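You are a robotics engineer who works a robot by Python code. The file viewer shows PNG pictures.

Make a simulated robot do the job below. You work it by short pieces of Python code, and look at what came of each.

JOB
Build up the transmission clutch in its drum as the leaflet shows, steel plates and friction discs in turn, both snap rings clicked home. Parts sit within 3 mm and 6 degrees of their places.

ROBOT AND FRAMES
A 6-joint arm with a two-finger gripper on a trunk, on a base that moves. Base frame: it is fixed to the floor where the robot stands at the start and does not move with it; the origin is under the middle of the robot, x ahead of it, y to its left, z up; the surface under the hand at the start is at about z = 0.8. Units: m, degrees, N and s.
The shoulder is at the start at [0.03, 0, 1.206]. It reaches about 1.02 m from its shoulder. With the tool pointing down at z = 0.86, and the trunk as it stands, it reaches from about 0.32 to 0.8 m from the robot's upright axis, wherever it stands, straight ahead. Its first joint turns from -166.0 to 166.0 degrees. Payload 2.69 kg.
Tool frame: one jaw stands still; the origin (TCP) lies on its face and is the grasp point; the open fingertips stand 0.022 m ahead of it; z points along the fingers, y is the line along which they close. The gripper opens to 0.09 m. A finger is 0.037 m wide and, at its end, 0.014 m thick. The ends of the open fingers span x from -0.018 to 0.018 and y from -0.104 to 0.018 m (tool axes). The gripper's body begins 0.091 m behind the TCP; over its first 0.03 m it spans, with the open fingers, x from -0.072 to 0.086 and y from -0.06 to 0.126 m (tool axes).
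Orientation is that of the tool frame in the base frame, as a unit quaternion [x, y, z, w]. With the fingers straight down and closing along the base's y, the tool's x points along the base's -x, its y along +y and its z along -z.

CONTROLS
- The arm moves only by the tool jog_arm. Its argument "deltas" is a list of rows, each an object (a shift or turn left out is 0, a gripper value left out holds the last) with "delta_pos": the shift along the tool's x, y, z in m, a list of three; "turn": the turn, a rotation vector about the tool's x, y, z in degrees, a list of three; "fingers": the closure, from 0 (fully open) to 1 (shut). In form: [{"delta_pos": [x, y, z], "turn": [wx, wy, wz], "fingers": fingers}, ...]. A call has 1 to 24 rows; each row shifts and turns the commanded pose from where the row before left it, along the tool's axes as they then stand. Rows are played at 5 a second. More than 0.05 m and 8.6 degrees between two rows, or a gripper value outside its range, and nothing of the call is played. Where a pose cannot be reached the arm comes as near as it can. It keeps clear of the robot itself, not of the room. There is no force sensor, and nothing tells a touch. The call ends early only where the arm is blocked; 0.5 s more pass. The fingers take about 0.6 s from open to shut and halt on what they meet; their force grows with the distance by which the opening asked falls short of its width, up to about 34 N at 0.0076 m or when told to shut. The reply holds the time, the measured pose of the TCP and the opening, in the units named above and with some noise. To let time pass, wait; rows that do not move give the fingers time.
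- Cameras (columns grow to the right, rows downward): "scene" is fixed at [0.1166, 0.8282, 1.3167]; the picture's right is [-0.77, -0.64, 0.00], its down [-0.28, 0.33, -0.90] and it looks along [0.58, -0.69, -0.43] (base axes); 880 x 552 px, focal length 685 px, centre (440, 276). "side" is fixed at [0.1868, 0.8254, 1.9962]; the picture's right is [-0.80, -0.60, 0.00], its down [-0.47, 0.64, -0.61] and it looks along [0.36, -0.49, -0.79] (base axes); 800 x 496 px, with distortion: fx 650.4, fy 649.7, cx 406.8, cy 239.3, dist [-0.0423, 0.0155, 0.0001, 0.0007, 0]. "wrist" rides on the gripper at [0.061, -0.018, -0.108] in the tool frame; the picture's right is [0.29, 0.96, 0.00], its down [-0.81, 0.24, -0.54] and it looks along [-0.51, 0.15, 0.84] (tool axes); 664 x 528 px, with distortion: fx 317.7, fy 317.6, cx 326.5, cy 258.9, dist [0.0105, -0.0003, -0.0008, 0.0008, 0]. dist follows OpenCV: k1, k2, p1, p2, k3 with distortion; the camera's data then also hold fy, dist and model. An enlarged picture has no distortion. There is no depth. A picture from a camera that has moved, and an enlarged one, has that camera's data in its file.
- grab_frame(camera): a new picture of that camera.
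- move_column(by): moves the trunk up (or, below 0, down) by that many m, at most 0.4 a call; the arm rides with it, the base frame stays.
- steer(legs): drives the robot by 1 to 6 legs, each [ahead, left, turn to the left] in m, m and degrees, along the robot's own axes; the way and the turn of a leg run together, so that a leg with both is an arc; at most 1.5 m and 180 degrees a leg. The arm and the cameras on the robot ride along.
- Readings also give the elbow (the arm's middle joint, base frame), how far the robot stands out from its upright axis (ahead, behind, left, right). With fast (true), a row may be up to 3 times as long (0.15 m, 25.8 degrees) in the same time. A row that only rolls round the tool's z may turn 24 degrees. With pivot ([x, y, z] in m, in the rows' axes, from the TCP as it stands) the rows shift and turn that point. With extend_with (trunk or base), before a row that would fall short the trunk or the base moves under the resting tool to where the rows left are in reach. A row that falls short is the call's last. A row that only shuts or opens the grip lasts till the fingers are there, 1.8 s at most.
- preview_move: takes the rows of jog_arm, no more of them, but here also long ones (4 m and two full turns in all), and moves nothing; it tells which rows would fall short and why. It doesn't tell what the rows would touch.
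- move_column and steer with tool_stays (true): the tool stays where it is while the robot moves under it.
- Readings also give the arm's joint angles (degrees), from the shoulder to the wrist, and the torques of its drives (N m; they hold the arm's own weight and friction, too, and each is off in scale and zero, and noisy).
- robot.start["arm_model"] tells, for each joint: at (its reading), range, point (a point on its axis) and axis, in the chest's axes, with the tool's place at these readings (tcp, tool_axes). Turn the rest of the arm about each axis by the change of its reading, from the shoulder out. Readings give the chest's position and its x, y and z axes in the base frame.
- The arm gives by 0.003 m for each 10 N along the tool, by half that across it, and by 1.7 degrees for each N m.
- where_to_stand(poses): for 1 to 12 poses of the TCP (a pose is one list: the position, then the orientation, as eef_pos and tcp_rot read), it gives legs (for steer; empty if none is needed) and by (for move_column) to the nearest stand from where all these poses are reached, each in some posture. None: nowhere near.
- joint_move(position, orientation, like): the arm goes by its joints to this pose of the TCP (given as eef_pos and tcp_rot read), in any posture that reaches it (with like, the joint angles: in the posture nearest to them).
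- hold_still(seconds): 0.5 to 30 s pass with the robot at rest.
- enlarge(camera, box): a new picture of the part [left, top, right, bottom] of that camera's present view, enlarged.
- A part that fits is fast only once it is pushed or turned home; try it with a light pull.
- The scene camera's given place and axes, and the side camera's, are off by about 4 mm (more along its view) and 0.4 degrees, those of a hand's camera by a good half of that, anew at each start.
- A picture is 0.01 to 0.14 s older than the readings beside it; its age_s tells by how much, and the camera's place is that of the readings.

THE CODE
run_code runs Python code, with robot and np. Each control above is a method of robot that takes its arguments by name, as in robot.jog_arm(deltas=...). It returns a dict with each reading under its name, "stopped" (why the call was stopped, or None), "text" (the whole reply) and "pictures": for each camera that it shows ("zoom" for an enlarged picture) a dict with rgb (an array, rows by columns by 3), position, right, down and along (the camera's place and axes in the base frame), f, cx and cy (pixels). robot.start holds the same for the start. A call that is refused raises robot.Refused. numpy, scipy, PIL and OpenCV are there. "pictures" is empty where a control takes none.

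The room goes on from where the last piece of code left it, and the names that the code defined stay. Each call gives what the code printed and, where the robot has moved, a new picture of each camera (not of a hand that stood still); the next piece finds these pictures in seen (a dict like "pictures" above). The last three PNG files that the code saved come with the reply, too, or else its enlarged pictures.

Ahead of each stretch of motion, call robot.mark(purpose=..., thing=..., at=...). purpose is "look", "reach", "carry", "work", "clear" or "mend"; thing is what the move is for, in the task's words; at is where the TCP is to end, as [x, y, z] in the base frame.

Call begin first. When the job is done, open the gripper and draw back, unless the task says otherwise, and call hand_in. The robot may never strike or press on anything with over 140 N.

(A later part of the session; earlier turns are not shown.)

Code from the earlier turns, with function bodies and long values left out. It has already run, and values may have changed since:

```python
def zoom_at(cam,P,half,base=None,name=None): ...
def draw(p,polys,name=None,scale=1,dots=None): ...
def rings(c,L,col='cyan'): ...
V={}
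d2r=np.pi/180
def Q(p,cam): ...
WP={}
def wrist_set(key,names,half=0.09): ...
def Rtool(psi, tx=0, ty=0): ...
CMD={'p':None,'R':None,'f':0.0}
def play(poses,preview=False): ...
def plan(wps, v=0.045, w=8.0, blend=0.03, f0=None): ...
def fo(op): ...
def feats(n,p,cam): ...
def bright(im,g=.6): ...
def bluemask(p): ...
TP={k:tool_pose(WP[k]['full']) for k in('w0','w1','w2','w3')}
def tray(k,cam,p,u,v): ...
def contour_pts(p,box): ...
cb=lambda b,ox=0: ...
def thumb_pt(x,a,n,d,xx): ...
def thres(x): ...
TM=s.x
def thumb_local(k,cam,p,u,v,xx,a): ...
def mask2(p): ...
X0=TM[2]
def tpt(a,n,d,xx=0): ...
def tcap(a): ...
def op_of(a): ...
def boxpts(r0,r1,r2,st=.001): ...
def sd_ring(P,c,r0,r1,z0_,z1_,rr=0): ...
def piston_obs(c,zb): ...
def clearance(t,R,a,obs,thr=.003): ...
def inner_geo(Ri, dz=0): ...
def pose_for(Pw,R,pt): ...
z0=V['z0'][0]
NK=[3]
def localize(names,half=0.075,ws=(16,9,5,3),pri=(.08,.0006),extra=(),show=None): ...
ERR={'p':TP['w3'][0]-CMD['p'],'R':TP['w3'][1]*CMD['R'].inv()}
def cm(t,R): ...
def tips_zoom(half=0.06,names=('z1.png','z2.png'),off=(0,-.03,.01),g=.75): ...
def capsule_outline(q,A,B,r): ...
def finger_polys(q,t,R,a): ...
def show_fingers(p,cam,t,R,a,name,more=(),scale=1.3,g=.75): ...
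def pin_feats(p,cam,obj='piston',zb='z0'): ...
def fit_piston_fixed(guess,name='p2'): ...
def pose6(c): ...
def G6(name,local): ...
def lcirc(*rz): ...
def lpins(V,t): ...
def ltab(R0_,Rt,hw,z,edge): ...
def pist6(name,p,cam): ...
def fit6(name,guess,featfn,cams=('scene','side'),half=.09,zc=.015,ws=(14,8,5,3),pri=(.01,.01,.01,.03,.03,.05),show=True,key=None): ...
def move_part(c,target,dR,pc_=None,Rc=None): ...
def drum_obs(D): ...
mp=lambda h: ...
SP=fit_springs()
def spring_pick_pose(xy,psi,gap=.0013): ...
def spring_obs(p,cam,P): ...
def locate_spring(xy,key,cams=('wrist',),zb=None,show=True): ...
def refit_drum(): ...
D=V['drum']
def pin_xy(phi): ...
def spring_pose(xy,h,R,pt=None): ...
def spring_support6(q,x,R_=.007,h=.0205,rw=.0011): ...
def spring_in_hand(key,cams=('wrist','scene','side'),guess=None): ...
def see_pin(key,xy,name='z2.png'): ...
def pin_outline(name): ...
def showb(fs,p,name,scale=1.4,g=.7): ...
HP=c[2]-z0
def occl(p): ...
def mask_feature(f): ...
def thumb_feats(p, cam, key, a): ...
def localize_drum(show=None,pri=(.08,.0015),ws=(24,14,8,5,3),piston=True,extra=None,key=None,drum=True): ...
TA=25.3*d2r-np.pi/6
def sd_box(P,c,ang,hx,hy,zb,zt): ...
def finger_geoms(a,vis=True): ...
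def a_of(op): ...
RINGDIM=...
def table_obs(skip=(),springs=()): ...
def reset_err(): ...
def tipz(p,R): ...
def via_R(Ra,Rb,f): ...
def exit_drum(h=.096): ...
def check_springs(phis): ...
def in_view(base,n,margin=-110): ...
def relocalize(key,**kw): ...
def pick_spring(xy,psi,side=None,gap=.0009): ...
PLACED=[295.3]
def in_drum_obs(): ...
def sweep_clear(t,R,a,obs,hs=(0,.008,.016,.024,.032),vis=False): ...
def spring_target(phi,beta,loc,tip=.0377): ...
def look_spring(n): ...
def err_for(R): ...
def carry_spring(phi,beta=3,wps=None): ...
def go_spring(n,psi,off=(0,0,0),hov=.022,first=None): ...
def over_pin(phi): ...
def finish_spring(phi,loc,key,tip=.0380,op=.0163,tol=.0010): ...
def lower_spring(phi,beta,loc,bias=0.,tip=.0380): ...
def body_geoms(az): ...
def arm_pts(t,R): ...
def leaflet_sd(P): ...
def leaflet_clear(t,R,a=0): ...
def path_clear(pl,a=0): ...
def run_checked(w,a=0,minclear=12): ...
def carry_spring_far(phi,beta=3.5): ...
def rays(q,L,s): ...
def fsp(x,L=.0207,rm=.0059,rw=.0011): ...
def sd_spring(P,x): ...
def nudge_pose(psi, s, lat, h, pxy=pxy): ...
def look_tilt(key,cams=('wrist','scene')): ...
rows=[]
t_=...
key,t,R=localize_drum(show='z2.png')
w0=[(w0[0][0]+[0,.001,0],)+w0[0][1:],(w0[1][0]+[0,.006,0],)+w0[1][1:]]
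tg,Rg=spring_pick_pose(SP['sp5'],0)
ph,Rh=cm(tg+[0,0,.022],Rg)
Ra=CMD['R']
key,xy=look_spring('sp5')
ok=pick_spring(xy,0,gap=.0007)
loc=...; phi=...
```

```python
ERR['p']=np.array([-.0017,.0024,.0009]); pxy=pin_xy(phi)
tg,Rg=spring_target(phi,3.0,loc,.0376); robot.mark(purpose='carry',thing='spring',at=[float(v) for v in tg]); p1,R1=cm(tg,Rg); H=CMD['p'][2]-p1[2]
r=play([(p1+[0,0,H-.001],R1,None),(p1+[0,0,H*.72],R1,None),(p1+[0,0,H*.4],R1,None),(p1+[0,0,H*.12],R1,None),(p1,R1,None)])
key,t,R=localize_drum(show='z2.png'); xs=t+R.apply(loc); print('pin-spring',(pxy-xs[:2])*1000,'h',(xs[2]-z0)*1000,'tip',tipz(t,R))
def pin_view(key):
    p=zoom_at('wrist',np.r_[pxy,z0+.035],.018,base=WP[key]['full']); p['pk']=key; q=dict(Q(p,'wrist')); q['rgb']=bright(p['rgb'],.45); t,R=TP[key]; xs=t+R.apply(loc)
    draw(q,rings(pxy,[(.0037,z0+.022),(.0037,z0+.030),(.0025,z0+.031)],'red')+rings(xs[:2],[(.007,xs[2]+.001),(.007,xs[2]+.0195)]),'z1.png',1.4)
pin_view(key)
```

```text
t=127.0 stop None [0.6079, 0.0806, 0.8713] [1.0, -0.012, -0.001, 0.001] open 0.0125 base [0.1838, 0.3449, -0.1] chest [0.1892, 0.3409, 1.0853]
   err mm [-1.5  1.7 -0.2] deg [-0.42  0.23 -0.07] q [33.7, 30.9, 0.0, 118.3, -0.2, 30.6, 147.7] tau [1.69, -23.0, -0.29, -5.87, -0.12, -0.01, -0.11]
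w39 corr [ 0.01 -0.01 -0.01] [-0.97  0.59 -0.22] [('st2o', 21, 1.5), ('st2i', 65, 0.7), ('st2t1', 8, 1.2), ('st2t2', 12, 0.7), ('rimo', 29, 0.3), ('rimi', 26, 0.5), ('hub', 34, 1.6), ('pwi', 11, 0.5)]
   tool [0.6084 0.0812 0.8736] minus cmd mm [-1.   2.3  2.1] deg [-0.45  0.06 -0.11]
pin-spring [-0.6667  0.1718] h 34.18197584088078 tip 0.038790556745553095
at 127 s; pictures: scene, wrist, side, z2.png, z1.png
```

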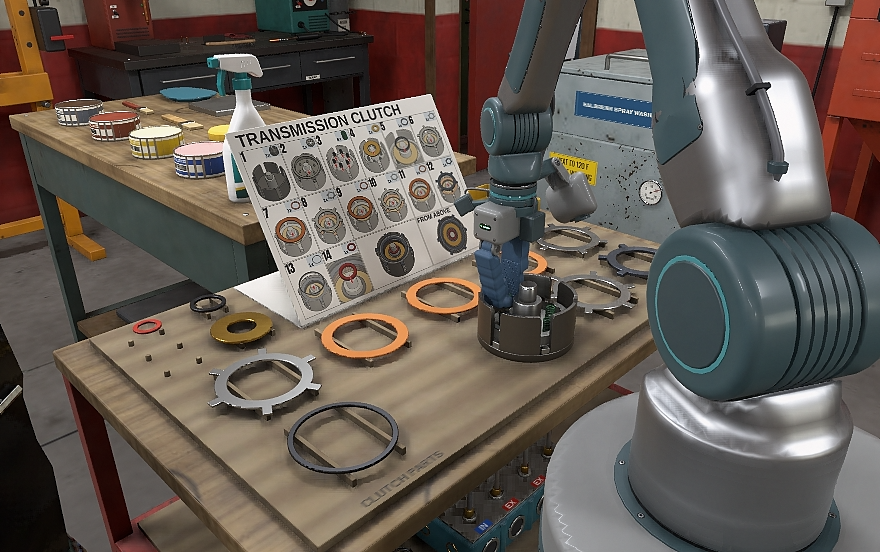

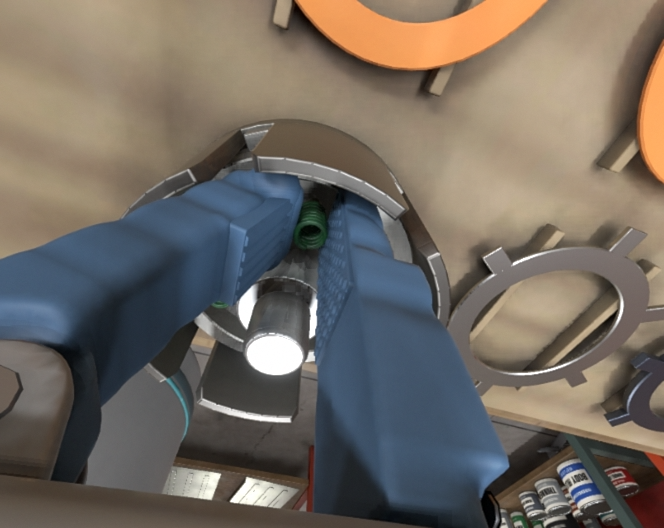

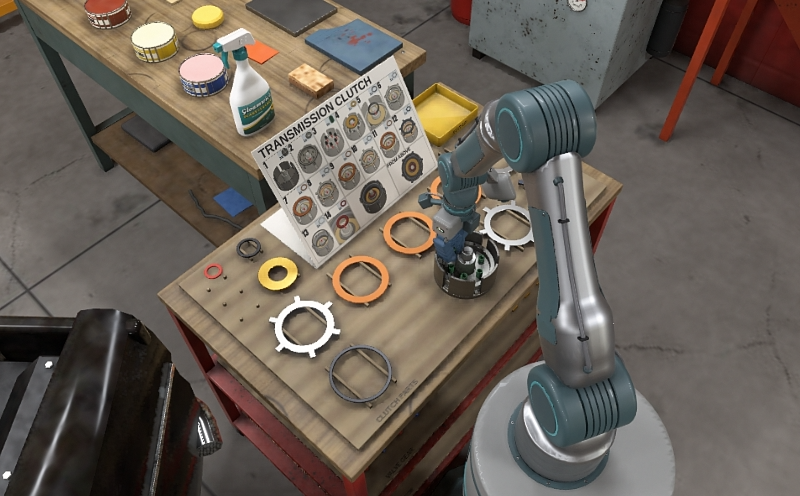

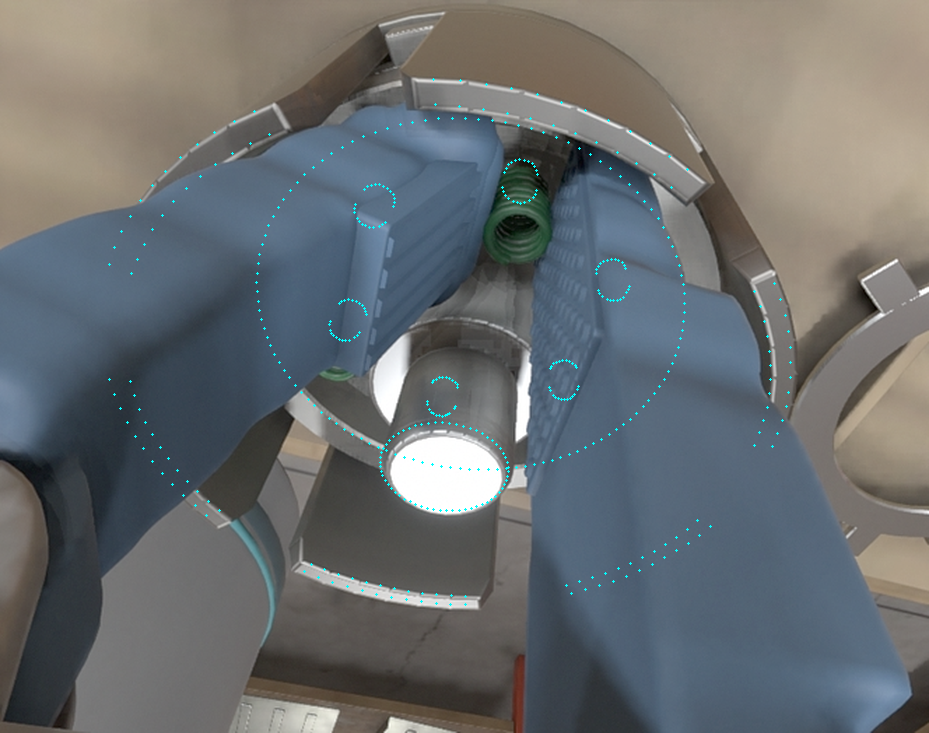

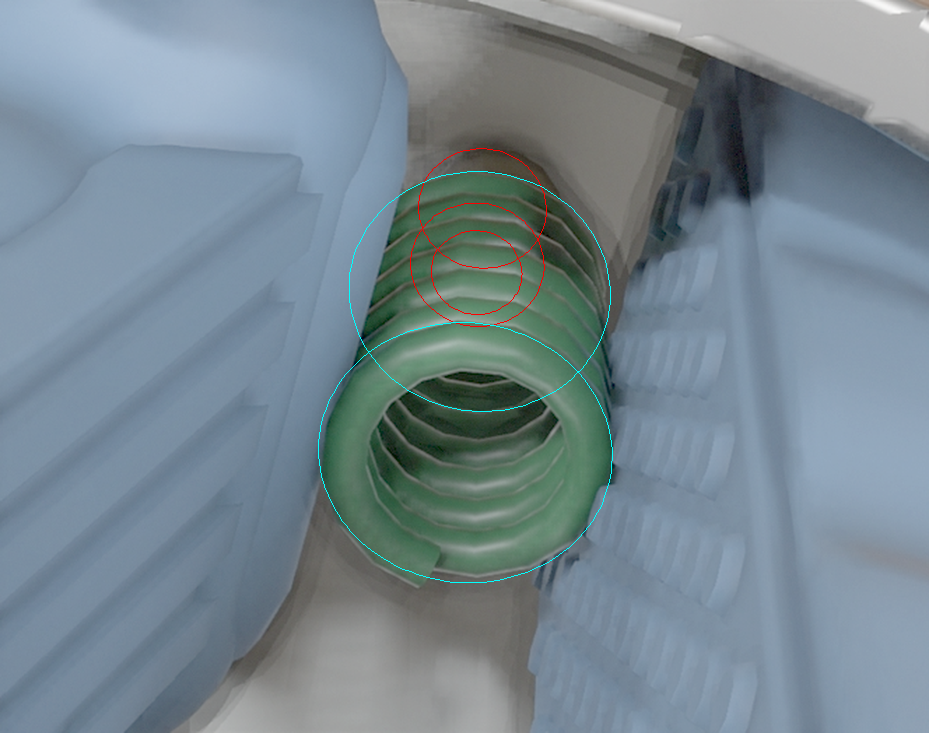

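```python
p1=CMD['p']+[-.0008,-.0001,-.0017]; r=play([(p1,CMD['R'],None),(p1,CMD['R'],None)])
key,t,R=localize_drum(show='z2.png'); xs=t+R.apply(loc); e=(pxy-xs[:2]); print('pin-spring',e*1000,'h',(xs[2]-z0)*1000,'tip',tipz(t,R)); pin_view(key)
if np.linalg.norm(e)<.0008:
    robot.mark(purpose='clear',thing='spring',at=[float(v) for v in CMD['p']+[0,0,.06]])
    r=play([(CMD['p'],CMD['R'],fo(.0152))])
    w=robot.grab_frame(camera='wrist')['pictures']['wrist']; w['pk']=key; p=zoom_at('wrist',np.r_[pxy,z0+.035],.025,base=w); p['pk']=key; q=dict(Q(p,'wrist')); q['rgb']=bright(p['rgb'])
    draw(q,rings(pxy,[(.007,z0+HP+.011),(.007,z0+HP+.0295)]),'z3.png')
```

```text
t=127.4 stop None [0.606, 0.0797, 0.871] [1.0, -0.012, -0.001, 0.001] open 0.0125 base [0.1838, 0.3449, -0.1] chest [0.1891, 0.3409, 1.0853]
   err mm [-2.6  0.9  1.2] deg [-0.42  0.23 -0.07] q [33.7, 31.0, 0.0, 118.4, -0.1, 30.4, 147.6] tau [1.83, -22.38, 0.06, -5.75, -0.2, -0.08, -0.03]
w40 corr [ 0.02 -0.01 -0.02] [-0.32  0.7  -0.91] [('st2o', 22, 0.8), ('st2i', 60, 0.6), ('st2t1', 8, 0.9), ('st2t2', 11, 1.4), ('rimo', 33, 0.6), ('rimi', 27, 0.3), ('hub', 28, 1.8), ('pwi', 13, 0.5)]
   tool [0.6072 0.0811 0.8723] minus cmd mm [-1.4  2.3  2.5] deg [-0.49  0.05 -0.13]
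pin-spring [0.4814 0.2813] h 32.92090776646906 tip 0.03753800963933451
t=128.6 stop None [0.6058, 0.0799, 0.8706] [1.0, -0.013, -0.001, 0.0] open 0.0147 base [0.1838, 0.3449, -0.0] chest [0.1892, 0.3409, 1.0853]
   err mm [-2.8  1.1  0.8] deg [-0.3   0.23 -0.18] q [33.8, 31.0, 0.0, 118.4, 0.0, 30.4, 147.5] tau [2.34, -22.53, -0.33, -5.89, -0.03, 0.03, -0.09]
at 129 s; pictures: scene, wrist, side, z2.png, z1.png, z3.png
```

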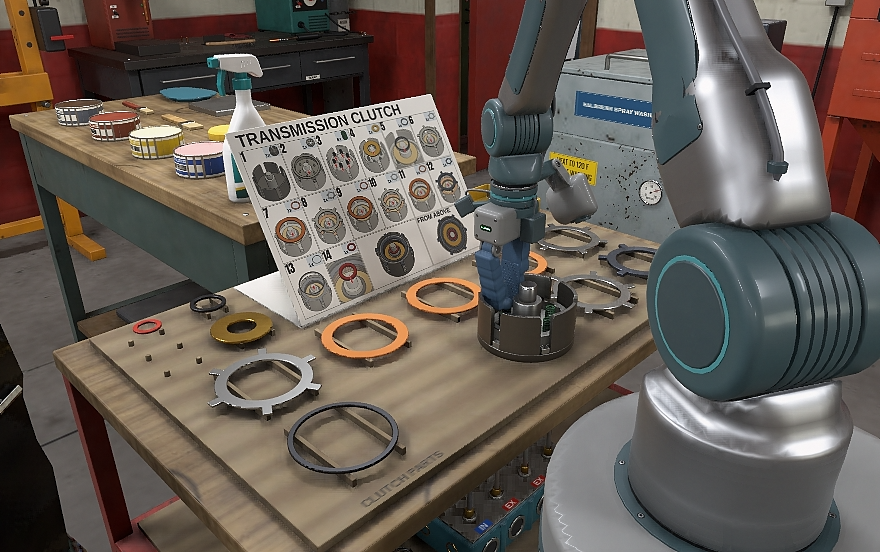

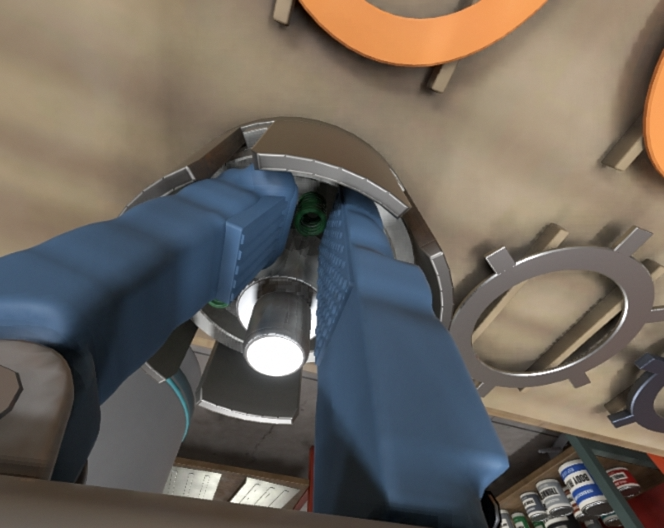

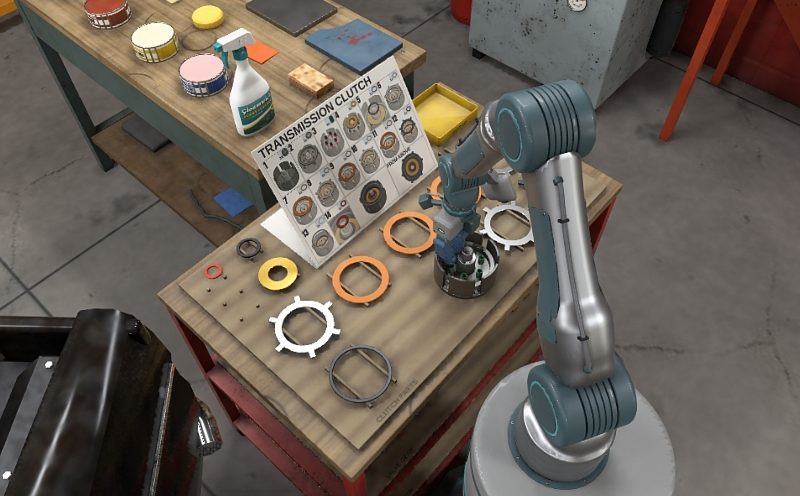

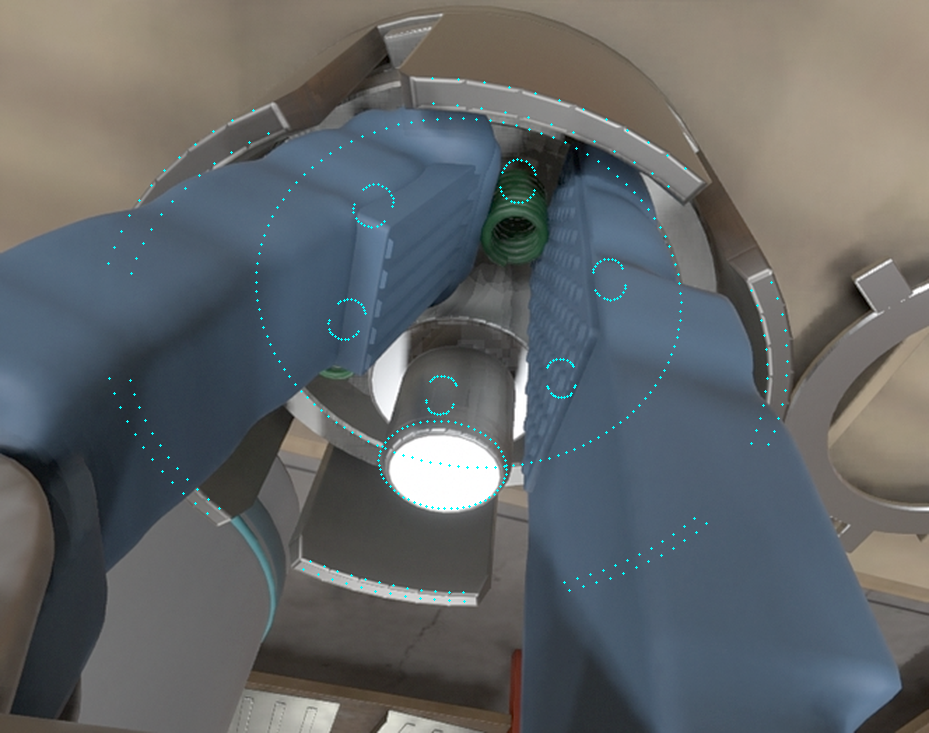

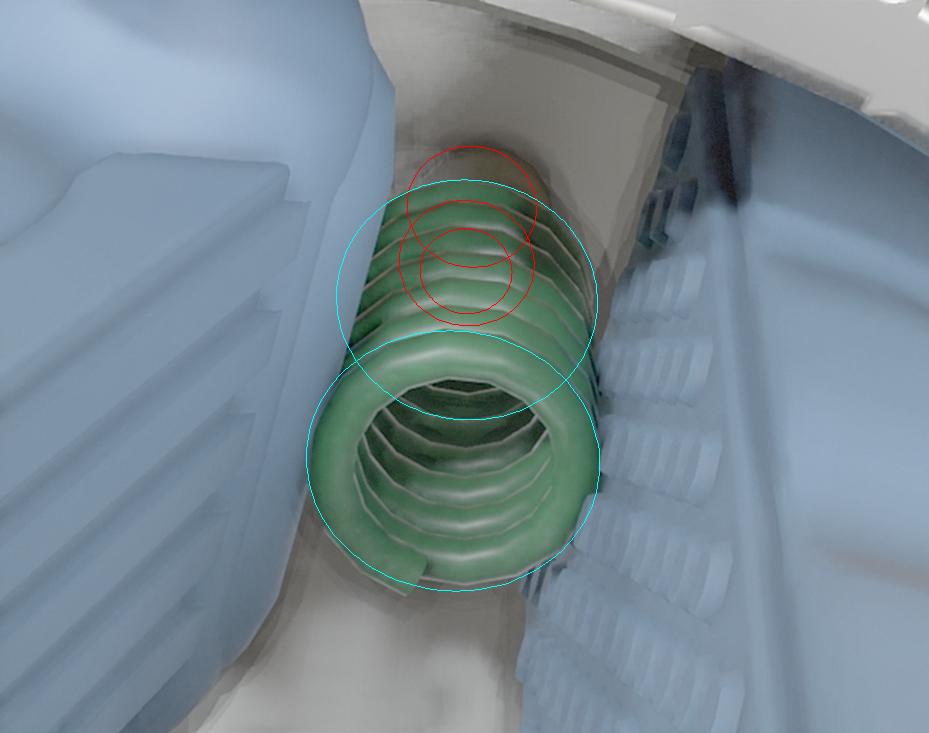

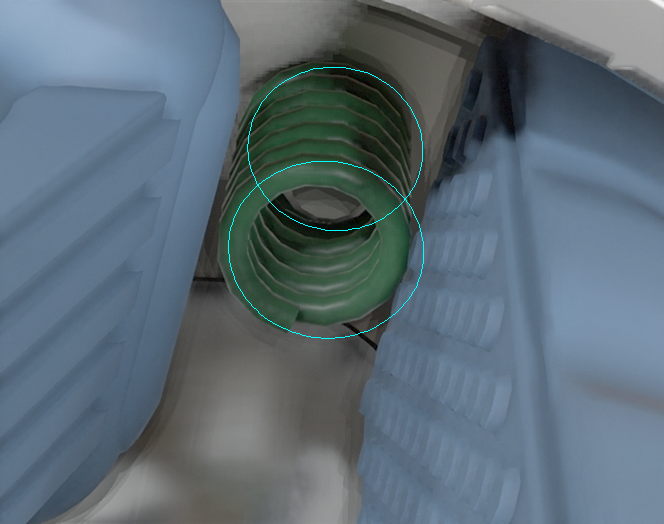

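```python
PLACED.append(355.3)
print(RINGDIM,X0,TM,TA/d2r)
from scipy.optimize import brentq
def outer_geo(Ro,df,dc):
    Fc=np.array([X0,.0014,.0203-df]); a=brentq(lambda a:np.linalg.norm(tpt(a,.0065,dc)-Fc)-2*Ro,-24,40); Tc=tpt(a,.0065,dc); v=Fc-Tc
    return a,np.degrees(np.arctan2(v[2],v[1])),(Fc+Tc)/2
def op_of(a): return float(np.interp(a,[-24.8,-16.7,-7.2,13,32.94],[0,.0128,.028,.0598,.0903]))
for df,dc in((.005,.092),(.004,.0925),(.003,.093)):
    a,lam,C=outer_geo(.0437,df,dc); print('df',df,'a %.1f op %.4f lean %.1f'%(a,op_of(a),lam),C*1000)
    for tau in(0,2,5):
        for hb in(.060,.058):
            R=Rtool(49,-(lam-tau)); t=pose_for(np.r_[D[:2],z0+hb+.0037],R,C); print('   tau',tau,'hb',hb,clearance(t,R,a,drum_obs(D),.002),'| open',clearance(t,R,a+2.5,drum_obs(D),.001))
a,lam,C=outer_geo(.0437,.004,.0925)
for psi in(-4.7,20,45,65,85.3):
    R=Rtool(psi,-lam); t=pose_for(np.r_[V['gold'][:2],z0+.0102+.0037],R,C+[0,-.0015,0]); print(psi,t.round(3),leaflet_clear(t,R,33),clearance(t,R,32.9,table_obs(),.005))
```

```text
{'fr': (0.0457, 0.0617, 0.003), 'st': (0.046, 0.0765, 0.003), 'pr': (0.046, 0.0765, 0.006), 'snapB': (0.0556, 0.0615, 0.004), 'gold': (0.0205, 0.0437, 0.0037), 'snapS': (0.0207, 0.027, 0.0045), 'red': (0.013, 0.02, 0.0037)} 0.0006255991831794163 [-0.0462 -0.0851  0.0006  0.5749 -0.0024  0.0914  0.0089  0.0136  0.0052  0.0571  0.0136  0.0134] -4.699999999999997
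df 0.005 a 28.5 op 0.0835 lean 10.9 [  0.6256 -41.5168   7.0636]
   tau 0 hb 0.06 {'fbody-wall': 0.1, 'tbody-wall': -1.0, 'tcap-wall': 1.4} | open {'fbody-wall': 0.1, 'tbody-wall': -0.6, 'tcap-wall': -2.2}
   tau 0 hb 0.058 {'fbody-wall': 0.1, 'tbody-wall': -2.4, 'tcap-wall': 1.4} | open {'fbody-wall': 0.1, 'tbody-wall': -1.9, 'tcap-wall': -2.2}
   tau 2 hb 0.06 {'fbody-wall': -0.1, 'tbody-wall': 1.2, 'tcap-wall': 1.5} | open {'fbody-wall': -0.1, 'tcap-wall': -2.0}
   tau 2 hb 0.058 {'fbody-wall': -0.1, 'tbody-wall': -0.8, 'tcap-wall': 1.5} | open {'fbody-wall': -0.1, 'tbody-wall': -0.4, 'tcap-wall': -2.0}
   tau 5 hb 0.06 {'fbody-wall': -0.1, 'tcap-wall': 2.0} | open {'fbody-wall': -0.1, 'tcap-wall': -1.0}
   tau 5 hb 0.058 {'fbody-wall': -0.1, 'tcap-wall': 1.9} | open {'fbody-wall': -0.1, 'tcap-wall': -1.5}
df 0.004 a 28.3 op 0.0832 lean 11.1 [  0.6256 -41.4764   7.8557]
   tau 0 hb 0.06 {'fbody-wall': 0.3, 'tbody-wall': -0.8, 'tcap-wall': 1.5} | open {'fbody-wall': 0.3, 'tbody-wall': -0.3, 'tcap-wall': -2.1}
   tau 0 hb 0.058 {'fbody-wall': 0.3, 'tbody-wall': -2.1, 'tcap-wall': 1.5} | open {'fbody-wall': 0.3, 'tbody-wall': -1.6, 'tcap-wall': -2.1}
   tau 2 hb 0.06 {'fbody-wall': 0.1, 'tbody-wall': 1.5, 'tcap-wall': 1.7} | open {'fbody-wall': 0.1, 'tcap-wall': -1.9}
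   tau 2 hb 0.058 {'fbody-wall': 0.1, 'tbody-wall': -0.5, 'tcap-wall': 1.7} | open {'fbody-wall': 0.1, 'tbody-wall': -0.1, 'tcap-wall': -1.9}
   tau 5 hb 0.06 {'fbody-wall': 0.0} | open {'fbody-wall': 0.0, 'tcap-wall': -0.7}
   tau 5 hb 0.058 {'fbody-wall': 0.0} | open {'fbody-wall': 0.0, 'tcap-wall': -1.3}
df 0.003 a 28.1 op 0.0829 lean 11.4 [  0.6256 -41.4349   8.6477]
   tau 0 hb 0.06 {'fbody-wall': 0.7, 'tbody-wall': -0.4, 'tcap-wall': 1.6} | open {'fbody-wall': 0.7, 'tbody-wall': -0.0, 'tcap-wall': -2.0}
   tau 0 hb 0.058 {'fbody-wall': 0.5, 'tbody-wall': -1.8, 'tcap-wall': 1.6} | open {'fbody-wall': 0.5, 'tbody-wall': -1.3, 'tcap-wall': -2.0}
   tau 2 hb 0.06 {'fbody-wall': 0.3, 'tbody-wall': 1.8, 'tcap-wall': 1.8} | open {'fbody-wall': 0.3, 'tcap-wall': -1.7}
   tau 2 hb 0.058 {'fbody-wall': 0.3, 'tbody-wall': -0.2, 'tcap-wall': 1.8} | open {'fbody-wall': 0.3, 'tbody-wall': 0.2, 'tcap-wall': -1.8}
   tau 5 hb 0.06 {'fbody-wall': 0.1} | open {'fbody-wall': 0.1, 'tcap-wall': -0.4}
   tau 5 hb 0.058 {'fbody-wall': 0.1} | open {'fbody-wall': 0.1, 'tcap-wall': -1.1}
-4.7 [0.931 0.34  0.844] (5, 'gray', 0.669) {'fpad-gold': 1.5, 'fbody-gold': 3.9}
20 [0.929 0.357 0.844] (18, 'motor', 0.669) {'fpad-gold': 1.5, 'fpad-goldrail': 0.1, 'fbody-gold': 3.9}
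45 [0.92  0.372 0.844] (10, 'fingers', 0.671) {'fpad-gold': 1.5, 'fpad-goldrail': 0.3, 'fbody-gold': 3.9}
65 [0.909 0.38  0.844] (5, 'fingers', 0.672) {'fpad-gold': 1.5, 'fbody-gold': 3.9}
85.3 [0.895 0.384 0.844] (8, 'fingers', 0.674) {'fpad-gold': 1.5, 'fbody-gold': 3.9}
at 129 s; pictures: none, as the robot has not moved
```

```python
a,lam,C=outer_geo(.0437,.0035,.0925); print(a,lam,C)
for psi in(4,8,12,15,18,25,30):
    R=Rtool(psi,-lam); t=pose_for(np.r_[V['gold'][:2],z0+.0102+.0037],R,C+[0,-.0015,0]); print(psi,t.round(3),leaflet_clear(t,R,33),leaflet_clear(t+[0,0,.025],R,33),clearance(t,R,32.9,table_obs(),.005))
p=zoom_at('side',np.r_[V['gold'][:2],z0+.03],.13,name='z1.png'); p=zoom_at('scene',np.r_[V['gold'][:2],z0+.03],.11,name='z2.png')
```

```text
28.234757555534255 11.448160722912368 [ 0.0006 -0.0414  0.0081]
4 [0.931 0.346 0.845] (15, 'motor', 0.667) (10, 'gray', 0.667) {'fpad-gold': 1.6, 'fpad-goldrail': 4.6, 'fbody-gold': 4.2}
8 [0.931 0.349 0.845] (15, 'motor', 0.667) (17, 'gray', 0.667) {'fpad-gold': 1.6, 'fpad-goldrail': 2.8, 'fbody-gold': 4.2}
12 [0.931 0.352 0.845] (15, 'motor', 0.667) (18, 'motor', 0.668) {'fpad-gold': 1.6, 'fpad-goldrail': 1.6, 'fbody-gold': 4.2}
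15 [0.93  0.354 0.845] (16, 'motor', 0.668) (18, 'motor', 0.668) {'fpad-gold': 1.6, 'fpad-goldrail': 0.9, 'fbody-gold': 4.2}
18 [0.93  0.356 0.845] (17, 'motor', 0.668) (19, 'motor', 0.668) {'fpad-gold': 1.6, 'fpad-goldrail': 0.7, 'fbody-gold': 4.2}
25 [0.928 0.36  0.845] (19, 'motor', 0.668) (21, 'motor', 0.668) {'fpad-gold': 1.6, 'fpad-goldrail': 0.6, 'fbody-gold': 4.2, 'ttip-goldrail': 4.6}
30 [0.926 0.364 0.845] (20, 'motor', 0.668) (23, 'motor', 0.669) {'fpad-gold': 1.6, 'fpad-goldrail': 0.6, 'fbody-gold': 4.2, 'ttip-goldrail': 4.5}
at 129 s; pictures: z1.png, z2.png
```

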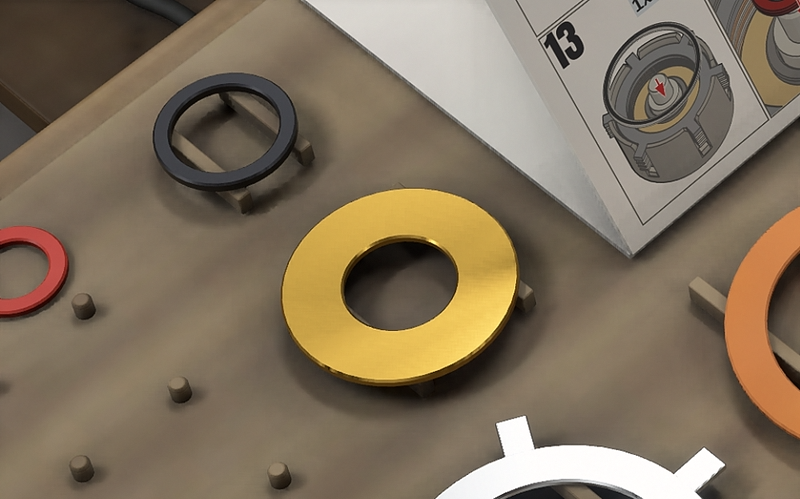

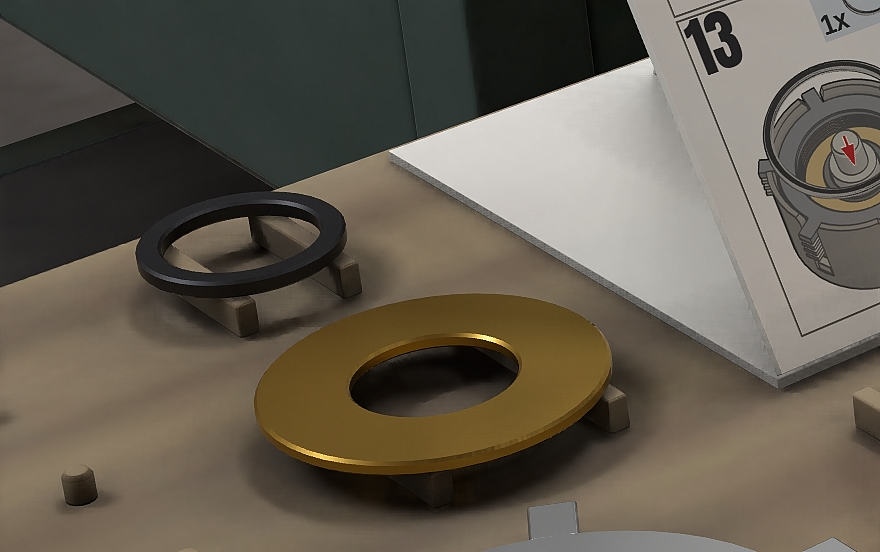

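```python
GEO={'gold':(a,lam,C)}
w0=exit_drum(); Ra=CMD['R']
Rg=Rtool(9,-lam); tg=pose_for(np.r_[V['gold'][:2],z0+.0102+.0037],Rg,C+[0,-.0015,0])
ERR['p']=np.array([-.001,0,.001]); ph,Rh=cm(tg+[0,0,.02],Rg)
robot.mark(purpose='reach',thing='gold spring retainer',at=[float(v) for v in tg])
w=w0+[(np.array([.72,.31,z0+.125]),via_R(Ra,Rh,.6),.45),(ph+[-.05,.025,.045],Rh,0.),(ph+[0,0,.012],Rh,None,.035),(ph,Rh,None,.015)]
pl=plan(w)
for p_,R_,f_ in pl:
    c_=clearance(p_+ERR['p'],R_,a_of((1-f_)*.0903),{**in_drum_obs(),**table_obs()},.004)
    if c_: print(round(tipz(p_,R_)*1000,1),round((1-f_)*90.3,1),c_)
print([round((1-f_)*90.3) for _,_,f_ in pl],[round(tipz(p_,R_)*1000) for p_,R_,_ in pl]); print(path_clear(pl,33)); play(pl,True)
```

```text
40.4 15.2 {'fpad-wall': 3.1, 'fpad-hub': 3.5, 'fpad-s295': 3.2, 'fpad-s355': 2.5, 'fbody-wall': 1.1, 'ttip-hub': 0.6, 'tbody-wall': 2.7, 'tcap-wall': 2.1, 'tcap-hub': -0.8}
65.9 15.2 {'fpad-wall': 3.1, 'fbody-wall': 3.4}
[15, 15, 18, 22, 27, 31, 36, 40, 45, 49, 57, 65, 72, 80, 88, 90, 90, 90, 90] [40, 66, 93, 97, 99, 100, 101, 102, 104, 105, 103, 98, 92, 86, 80, 71, 55, 38, 31]
((16, 'motor'), 0.667)
19 rows: every row is in reach
at 129 s; pictures: scene, wrist, side
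```

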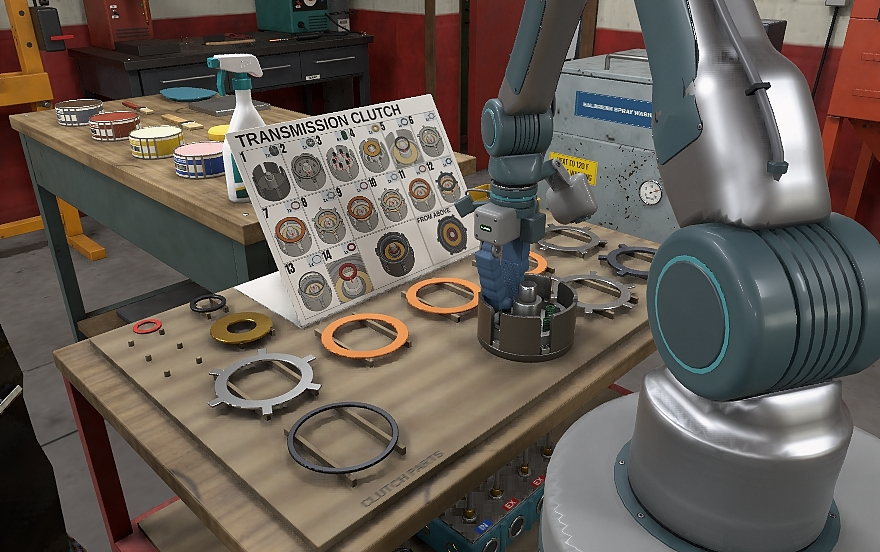

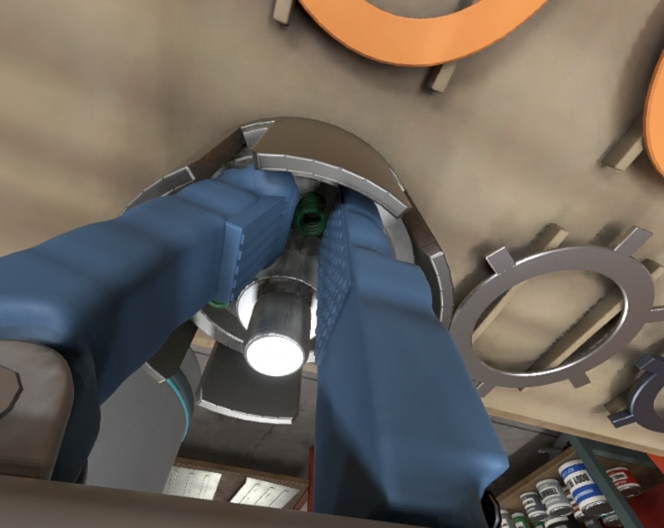

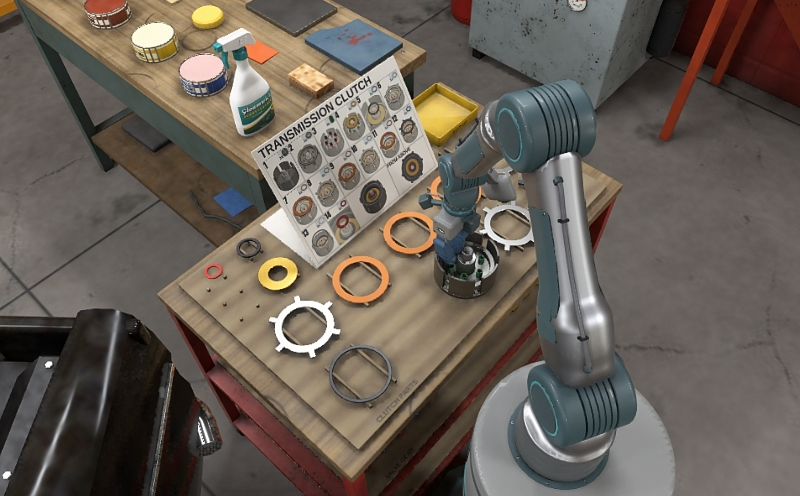

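```python
r=play(pl)
def new_key():
    NK[0]+=1; key='w%d'%NK[0]; wrist_set(key,[]); return key
key=new_key(); t,R=relocalize(key)
W=WP[key]; fs=[mask_feature(f) for f in feats('gold',W['gold'],'wrist')]; showb(fs,W['gold'],'z1.png')
print('gold in tool',R.inv().apply(np.r_[V['gold'][:2],z0+.0139]-t)*1000)
check_springs(PLACED); showb(fs,W['gold'],'z3.png')
```

```text
t=133.6 stop None [0.9311, 0.3487, 0.862] [0.647, 0.756, 0.077, 0.064] open 0.0881 base [0.1838, 0.3448, -0.1] chest [0.1909, 0.3423, 1.0852]
   err mm [-0.8 -0.9 -1.9] deg [-0.32  0.03 -0.23] q [0.0, 52.4, 0.0, 76.2, 3.1, 39.9, 78.9] tau [1.96, -32.91, -0.3, -8.35, 0.04, -0.42, -0.11]
w41 corr [ 0.01  0.02 -0.02] [-0.41  0.17 -0.16] [('goldo', 120, 1.0), ('goldi', 120, 0.9), ('snapSo', 44, 0.4), ('snapSi', 42, 0.4), ('redo', 120, 0.1), ('redi', 120, 0.1)]
minus cmd [-2.1101 -0.1767 -1.4119]
gold in tool [  0.3715 -45.3249  25.5835]
at 134 s; pictures: scene, wrist, side, z1.png, z2.png, z3.png
```

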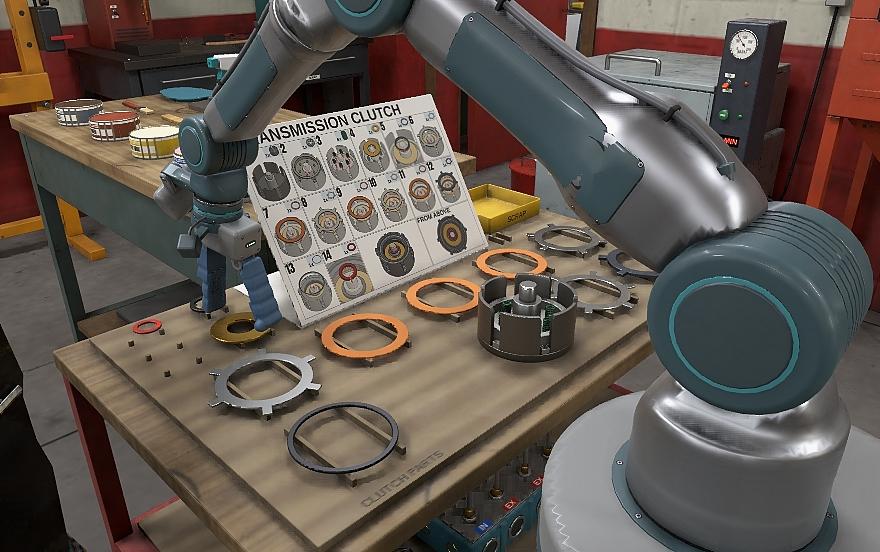

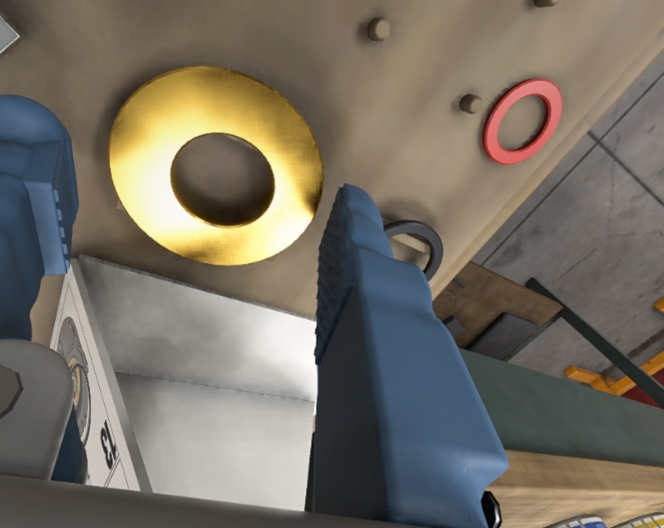

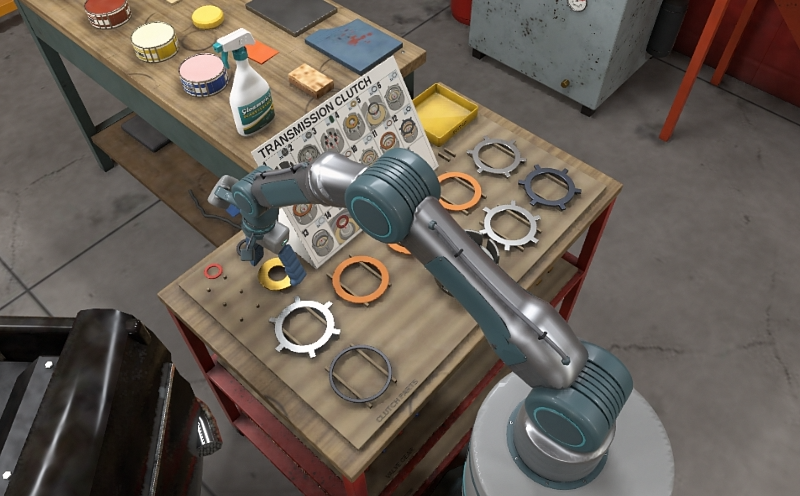

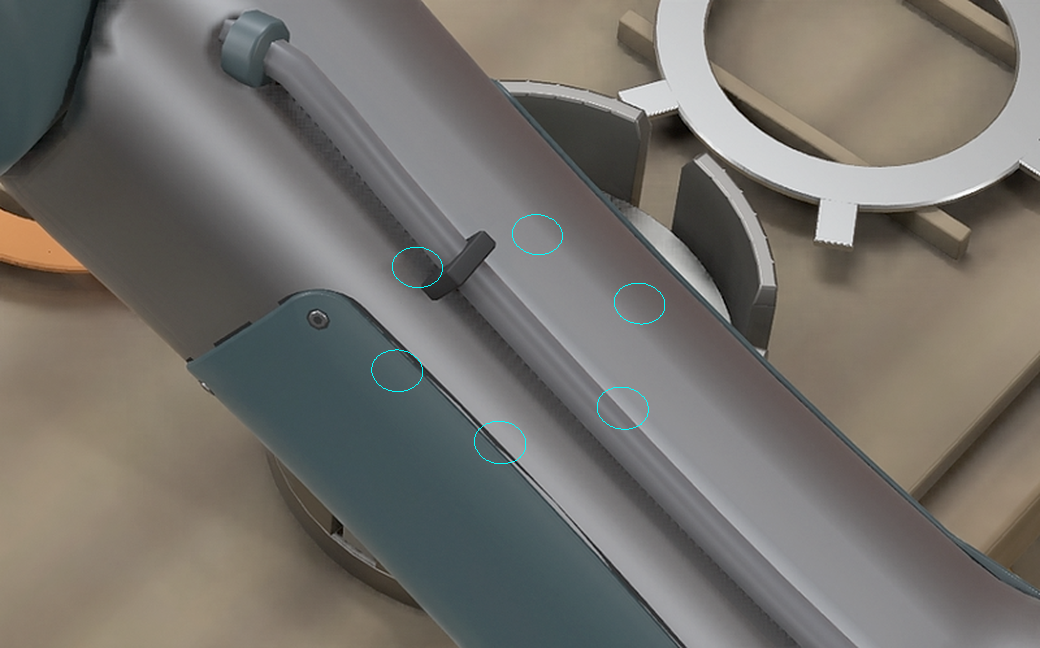

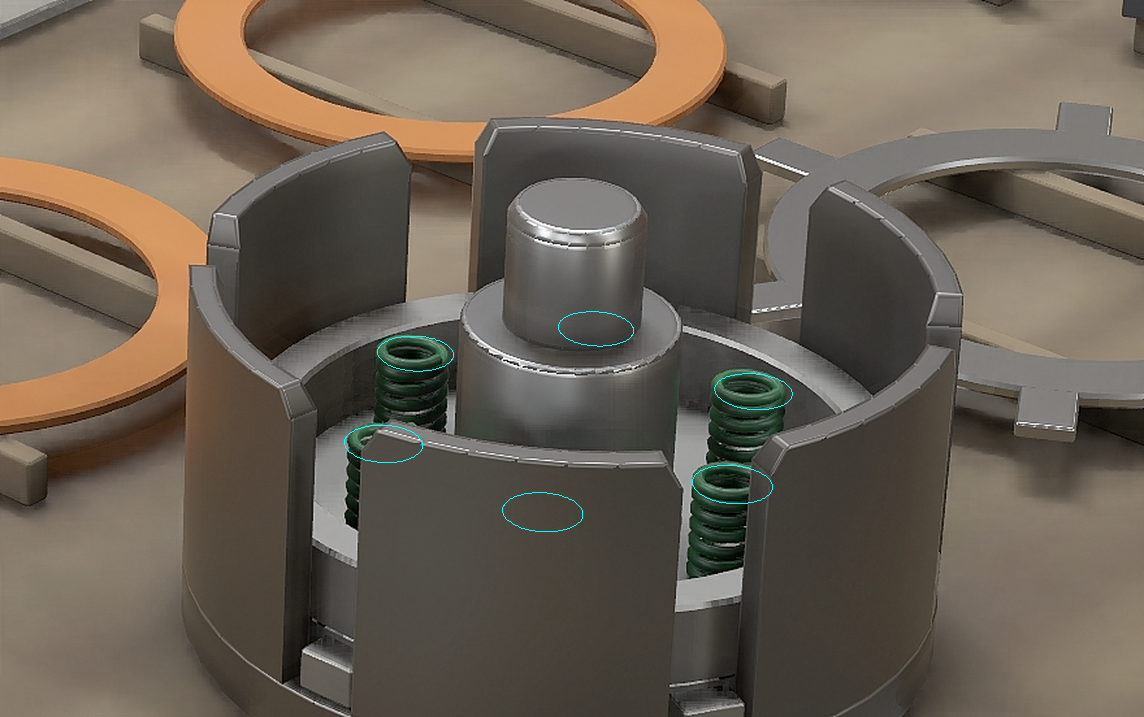

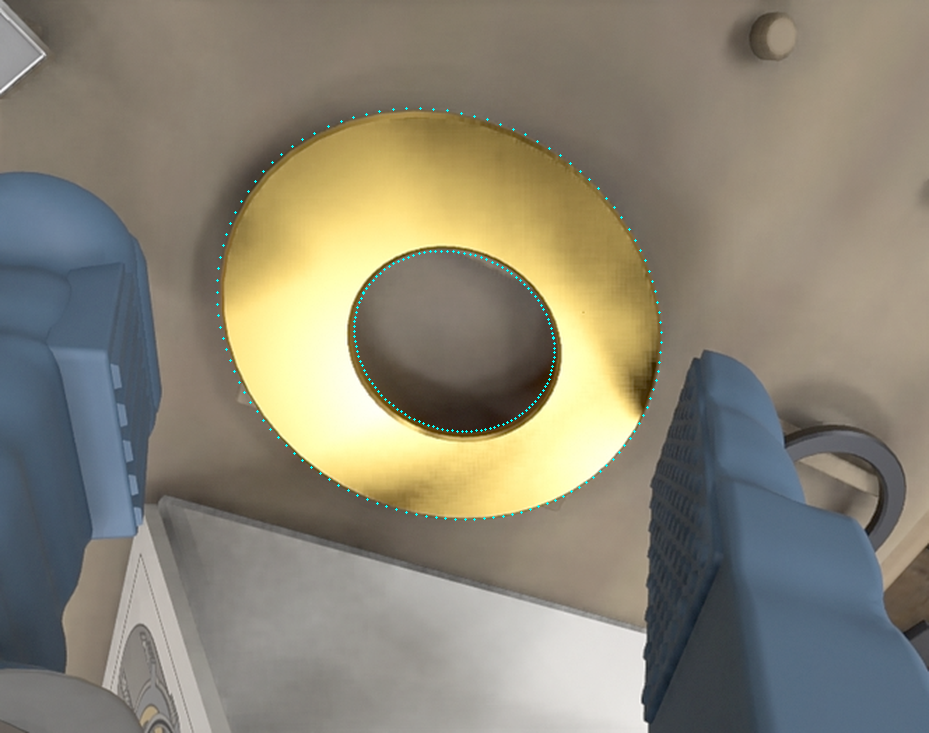

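```python
a,lam,C=outer_geo(.0434,.0035,.0925); GEO['gold']=(a,lam,C); print(a,op_of(a),lam,C)
Rg=Rtool(9,-lam); tg=pose_for(np.r_[V['gold'][:2],z0+.0102+.0037],Rg,C+[0,-.0014,0]); ERR['p'][2]=-.0005; p1,R1=cm(tg,Rg); H=CMD['p'][2]-p1[2]; print((p1-CMD['p'])*1000)
r=play([(p1+[0,0,H*.8],R1,None),(p1+[0,0,H*.4],R1,None),(p1+[0,0,H*.1],R1,None),(p1,R1,None)])
key=new_key(); t,R=relocalize(key); print('gold in tool',R.inv().apply(np.r_[V['gold'][:2],z0+.0139]-t)*1000,'want',C*1000,clearance(t,R,a_of(r['opening']),table_obs(),.007))
zoom_at('scene',np.r_[V['gold'][:2],z0+.02],.08,name='z1.png');
```

```text
27.85484254612686 0.08252180028369455 11.359783475888536 [ 0.0006 -0.0411  0.0083]
[  0.7421   0.1184 -18.5147]
t=135.5 stop None [0.9314, 0.3506, 0.8455] [0.644, 0.758, 0.077, 0.063] open 0.0881 base [0.1838, 0.3448, -0.1] chest [0.1908, 0.3423, 1.0853]
   err mm [-1.3  0.9  0.1] deg [-0.08  0.04 -0.02] q [-0.1, 54.1, 0.0, 75.8, 3.3, 38.7, 78.3] tau [1.43, -33.11, -0.4, -8.09, -0.17, -0.45, -0.05]
w42 corr [ 0.01  0.03 -0.01] [-2.48  0.08 -0.99] [('goldo', 120, 0.6), ('goldi', 119, 1.2), ('snapSo', 45, 0.8), ('snapSi', 45, 0.4), ('redo', 120, 0.0), ('redi', 120, 0.0)]
minus cmd [-1.8745  0.5246 -0.5654]
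gold in tool [  0.0136 -42.8789   8.0867] want [  0.6256 -41.1498   8.2515] {'fpad-gold': 1.5, 'fpad-goldrail': 2.4, 'fbody-gold': 4.1, 'tpad-gold': 4.5, 'tpad-goldrail': 6.8, 'ttip-gold': 3.8, 'ttip-goldrail': 5.9, 'tcap-gold': 4.0, 'tcap-goldrail': 6.7}
at 136 s; pictures: scene, wrist, side, z1.png
```

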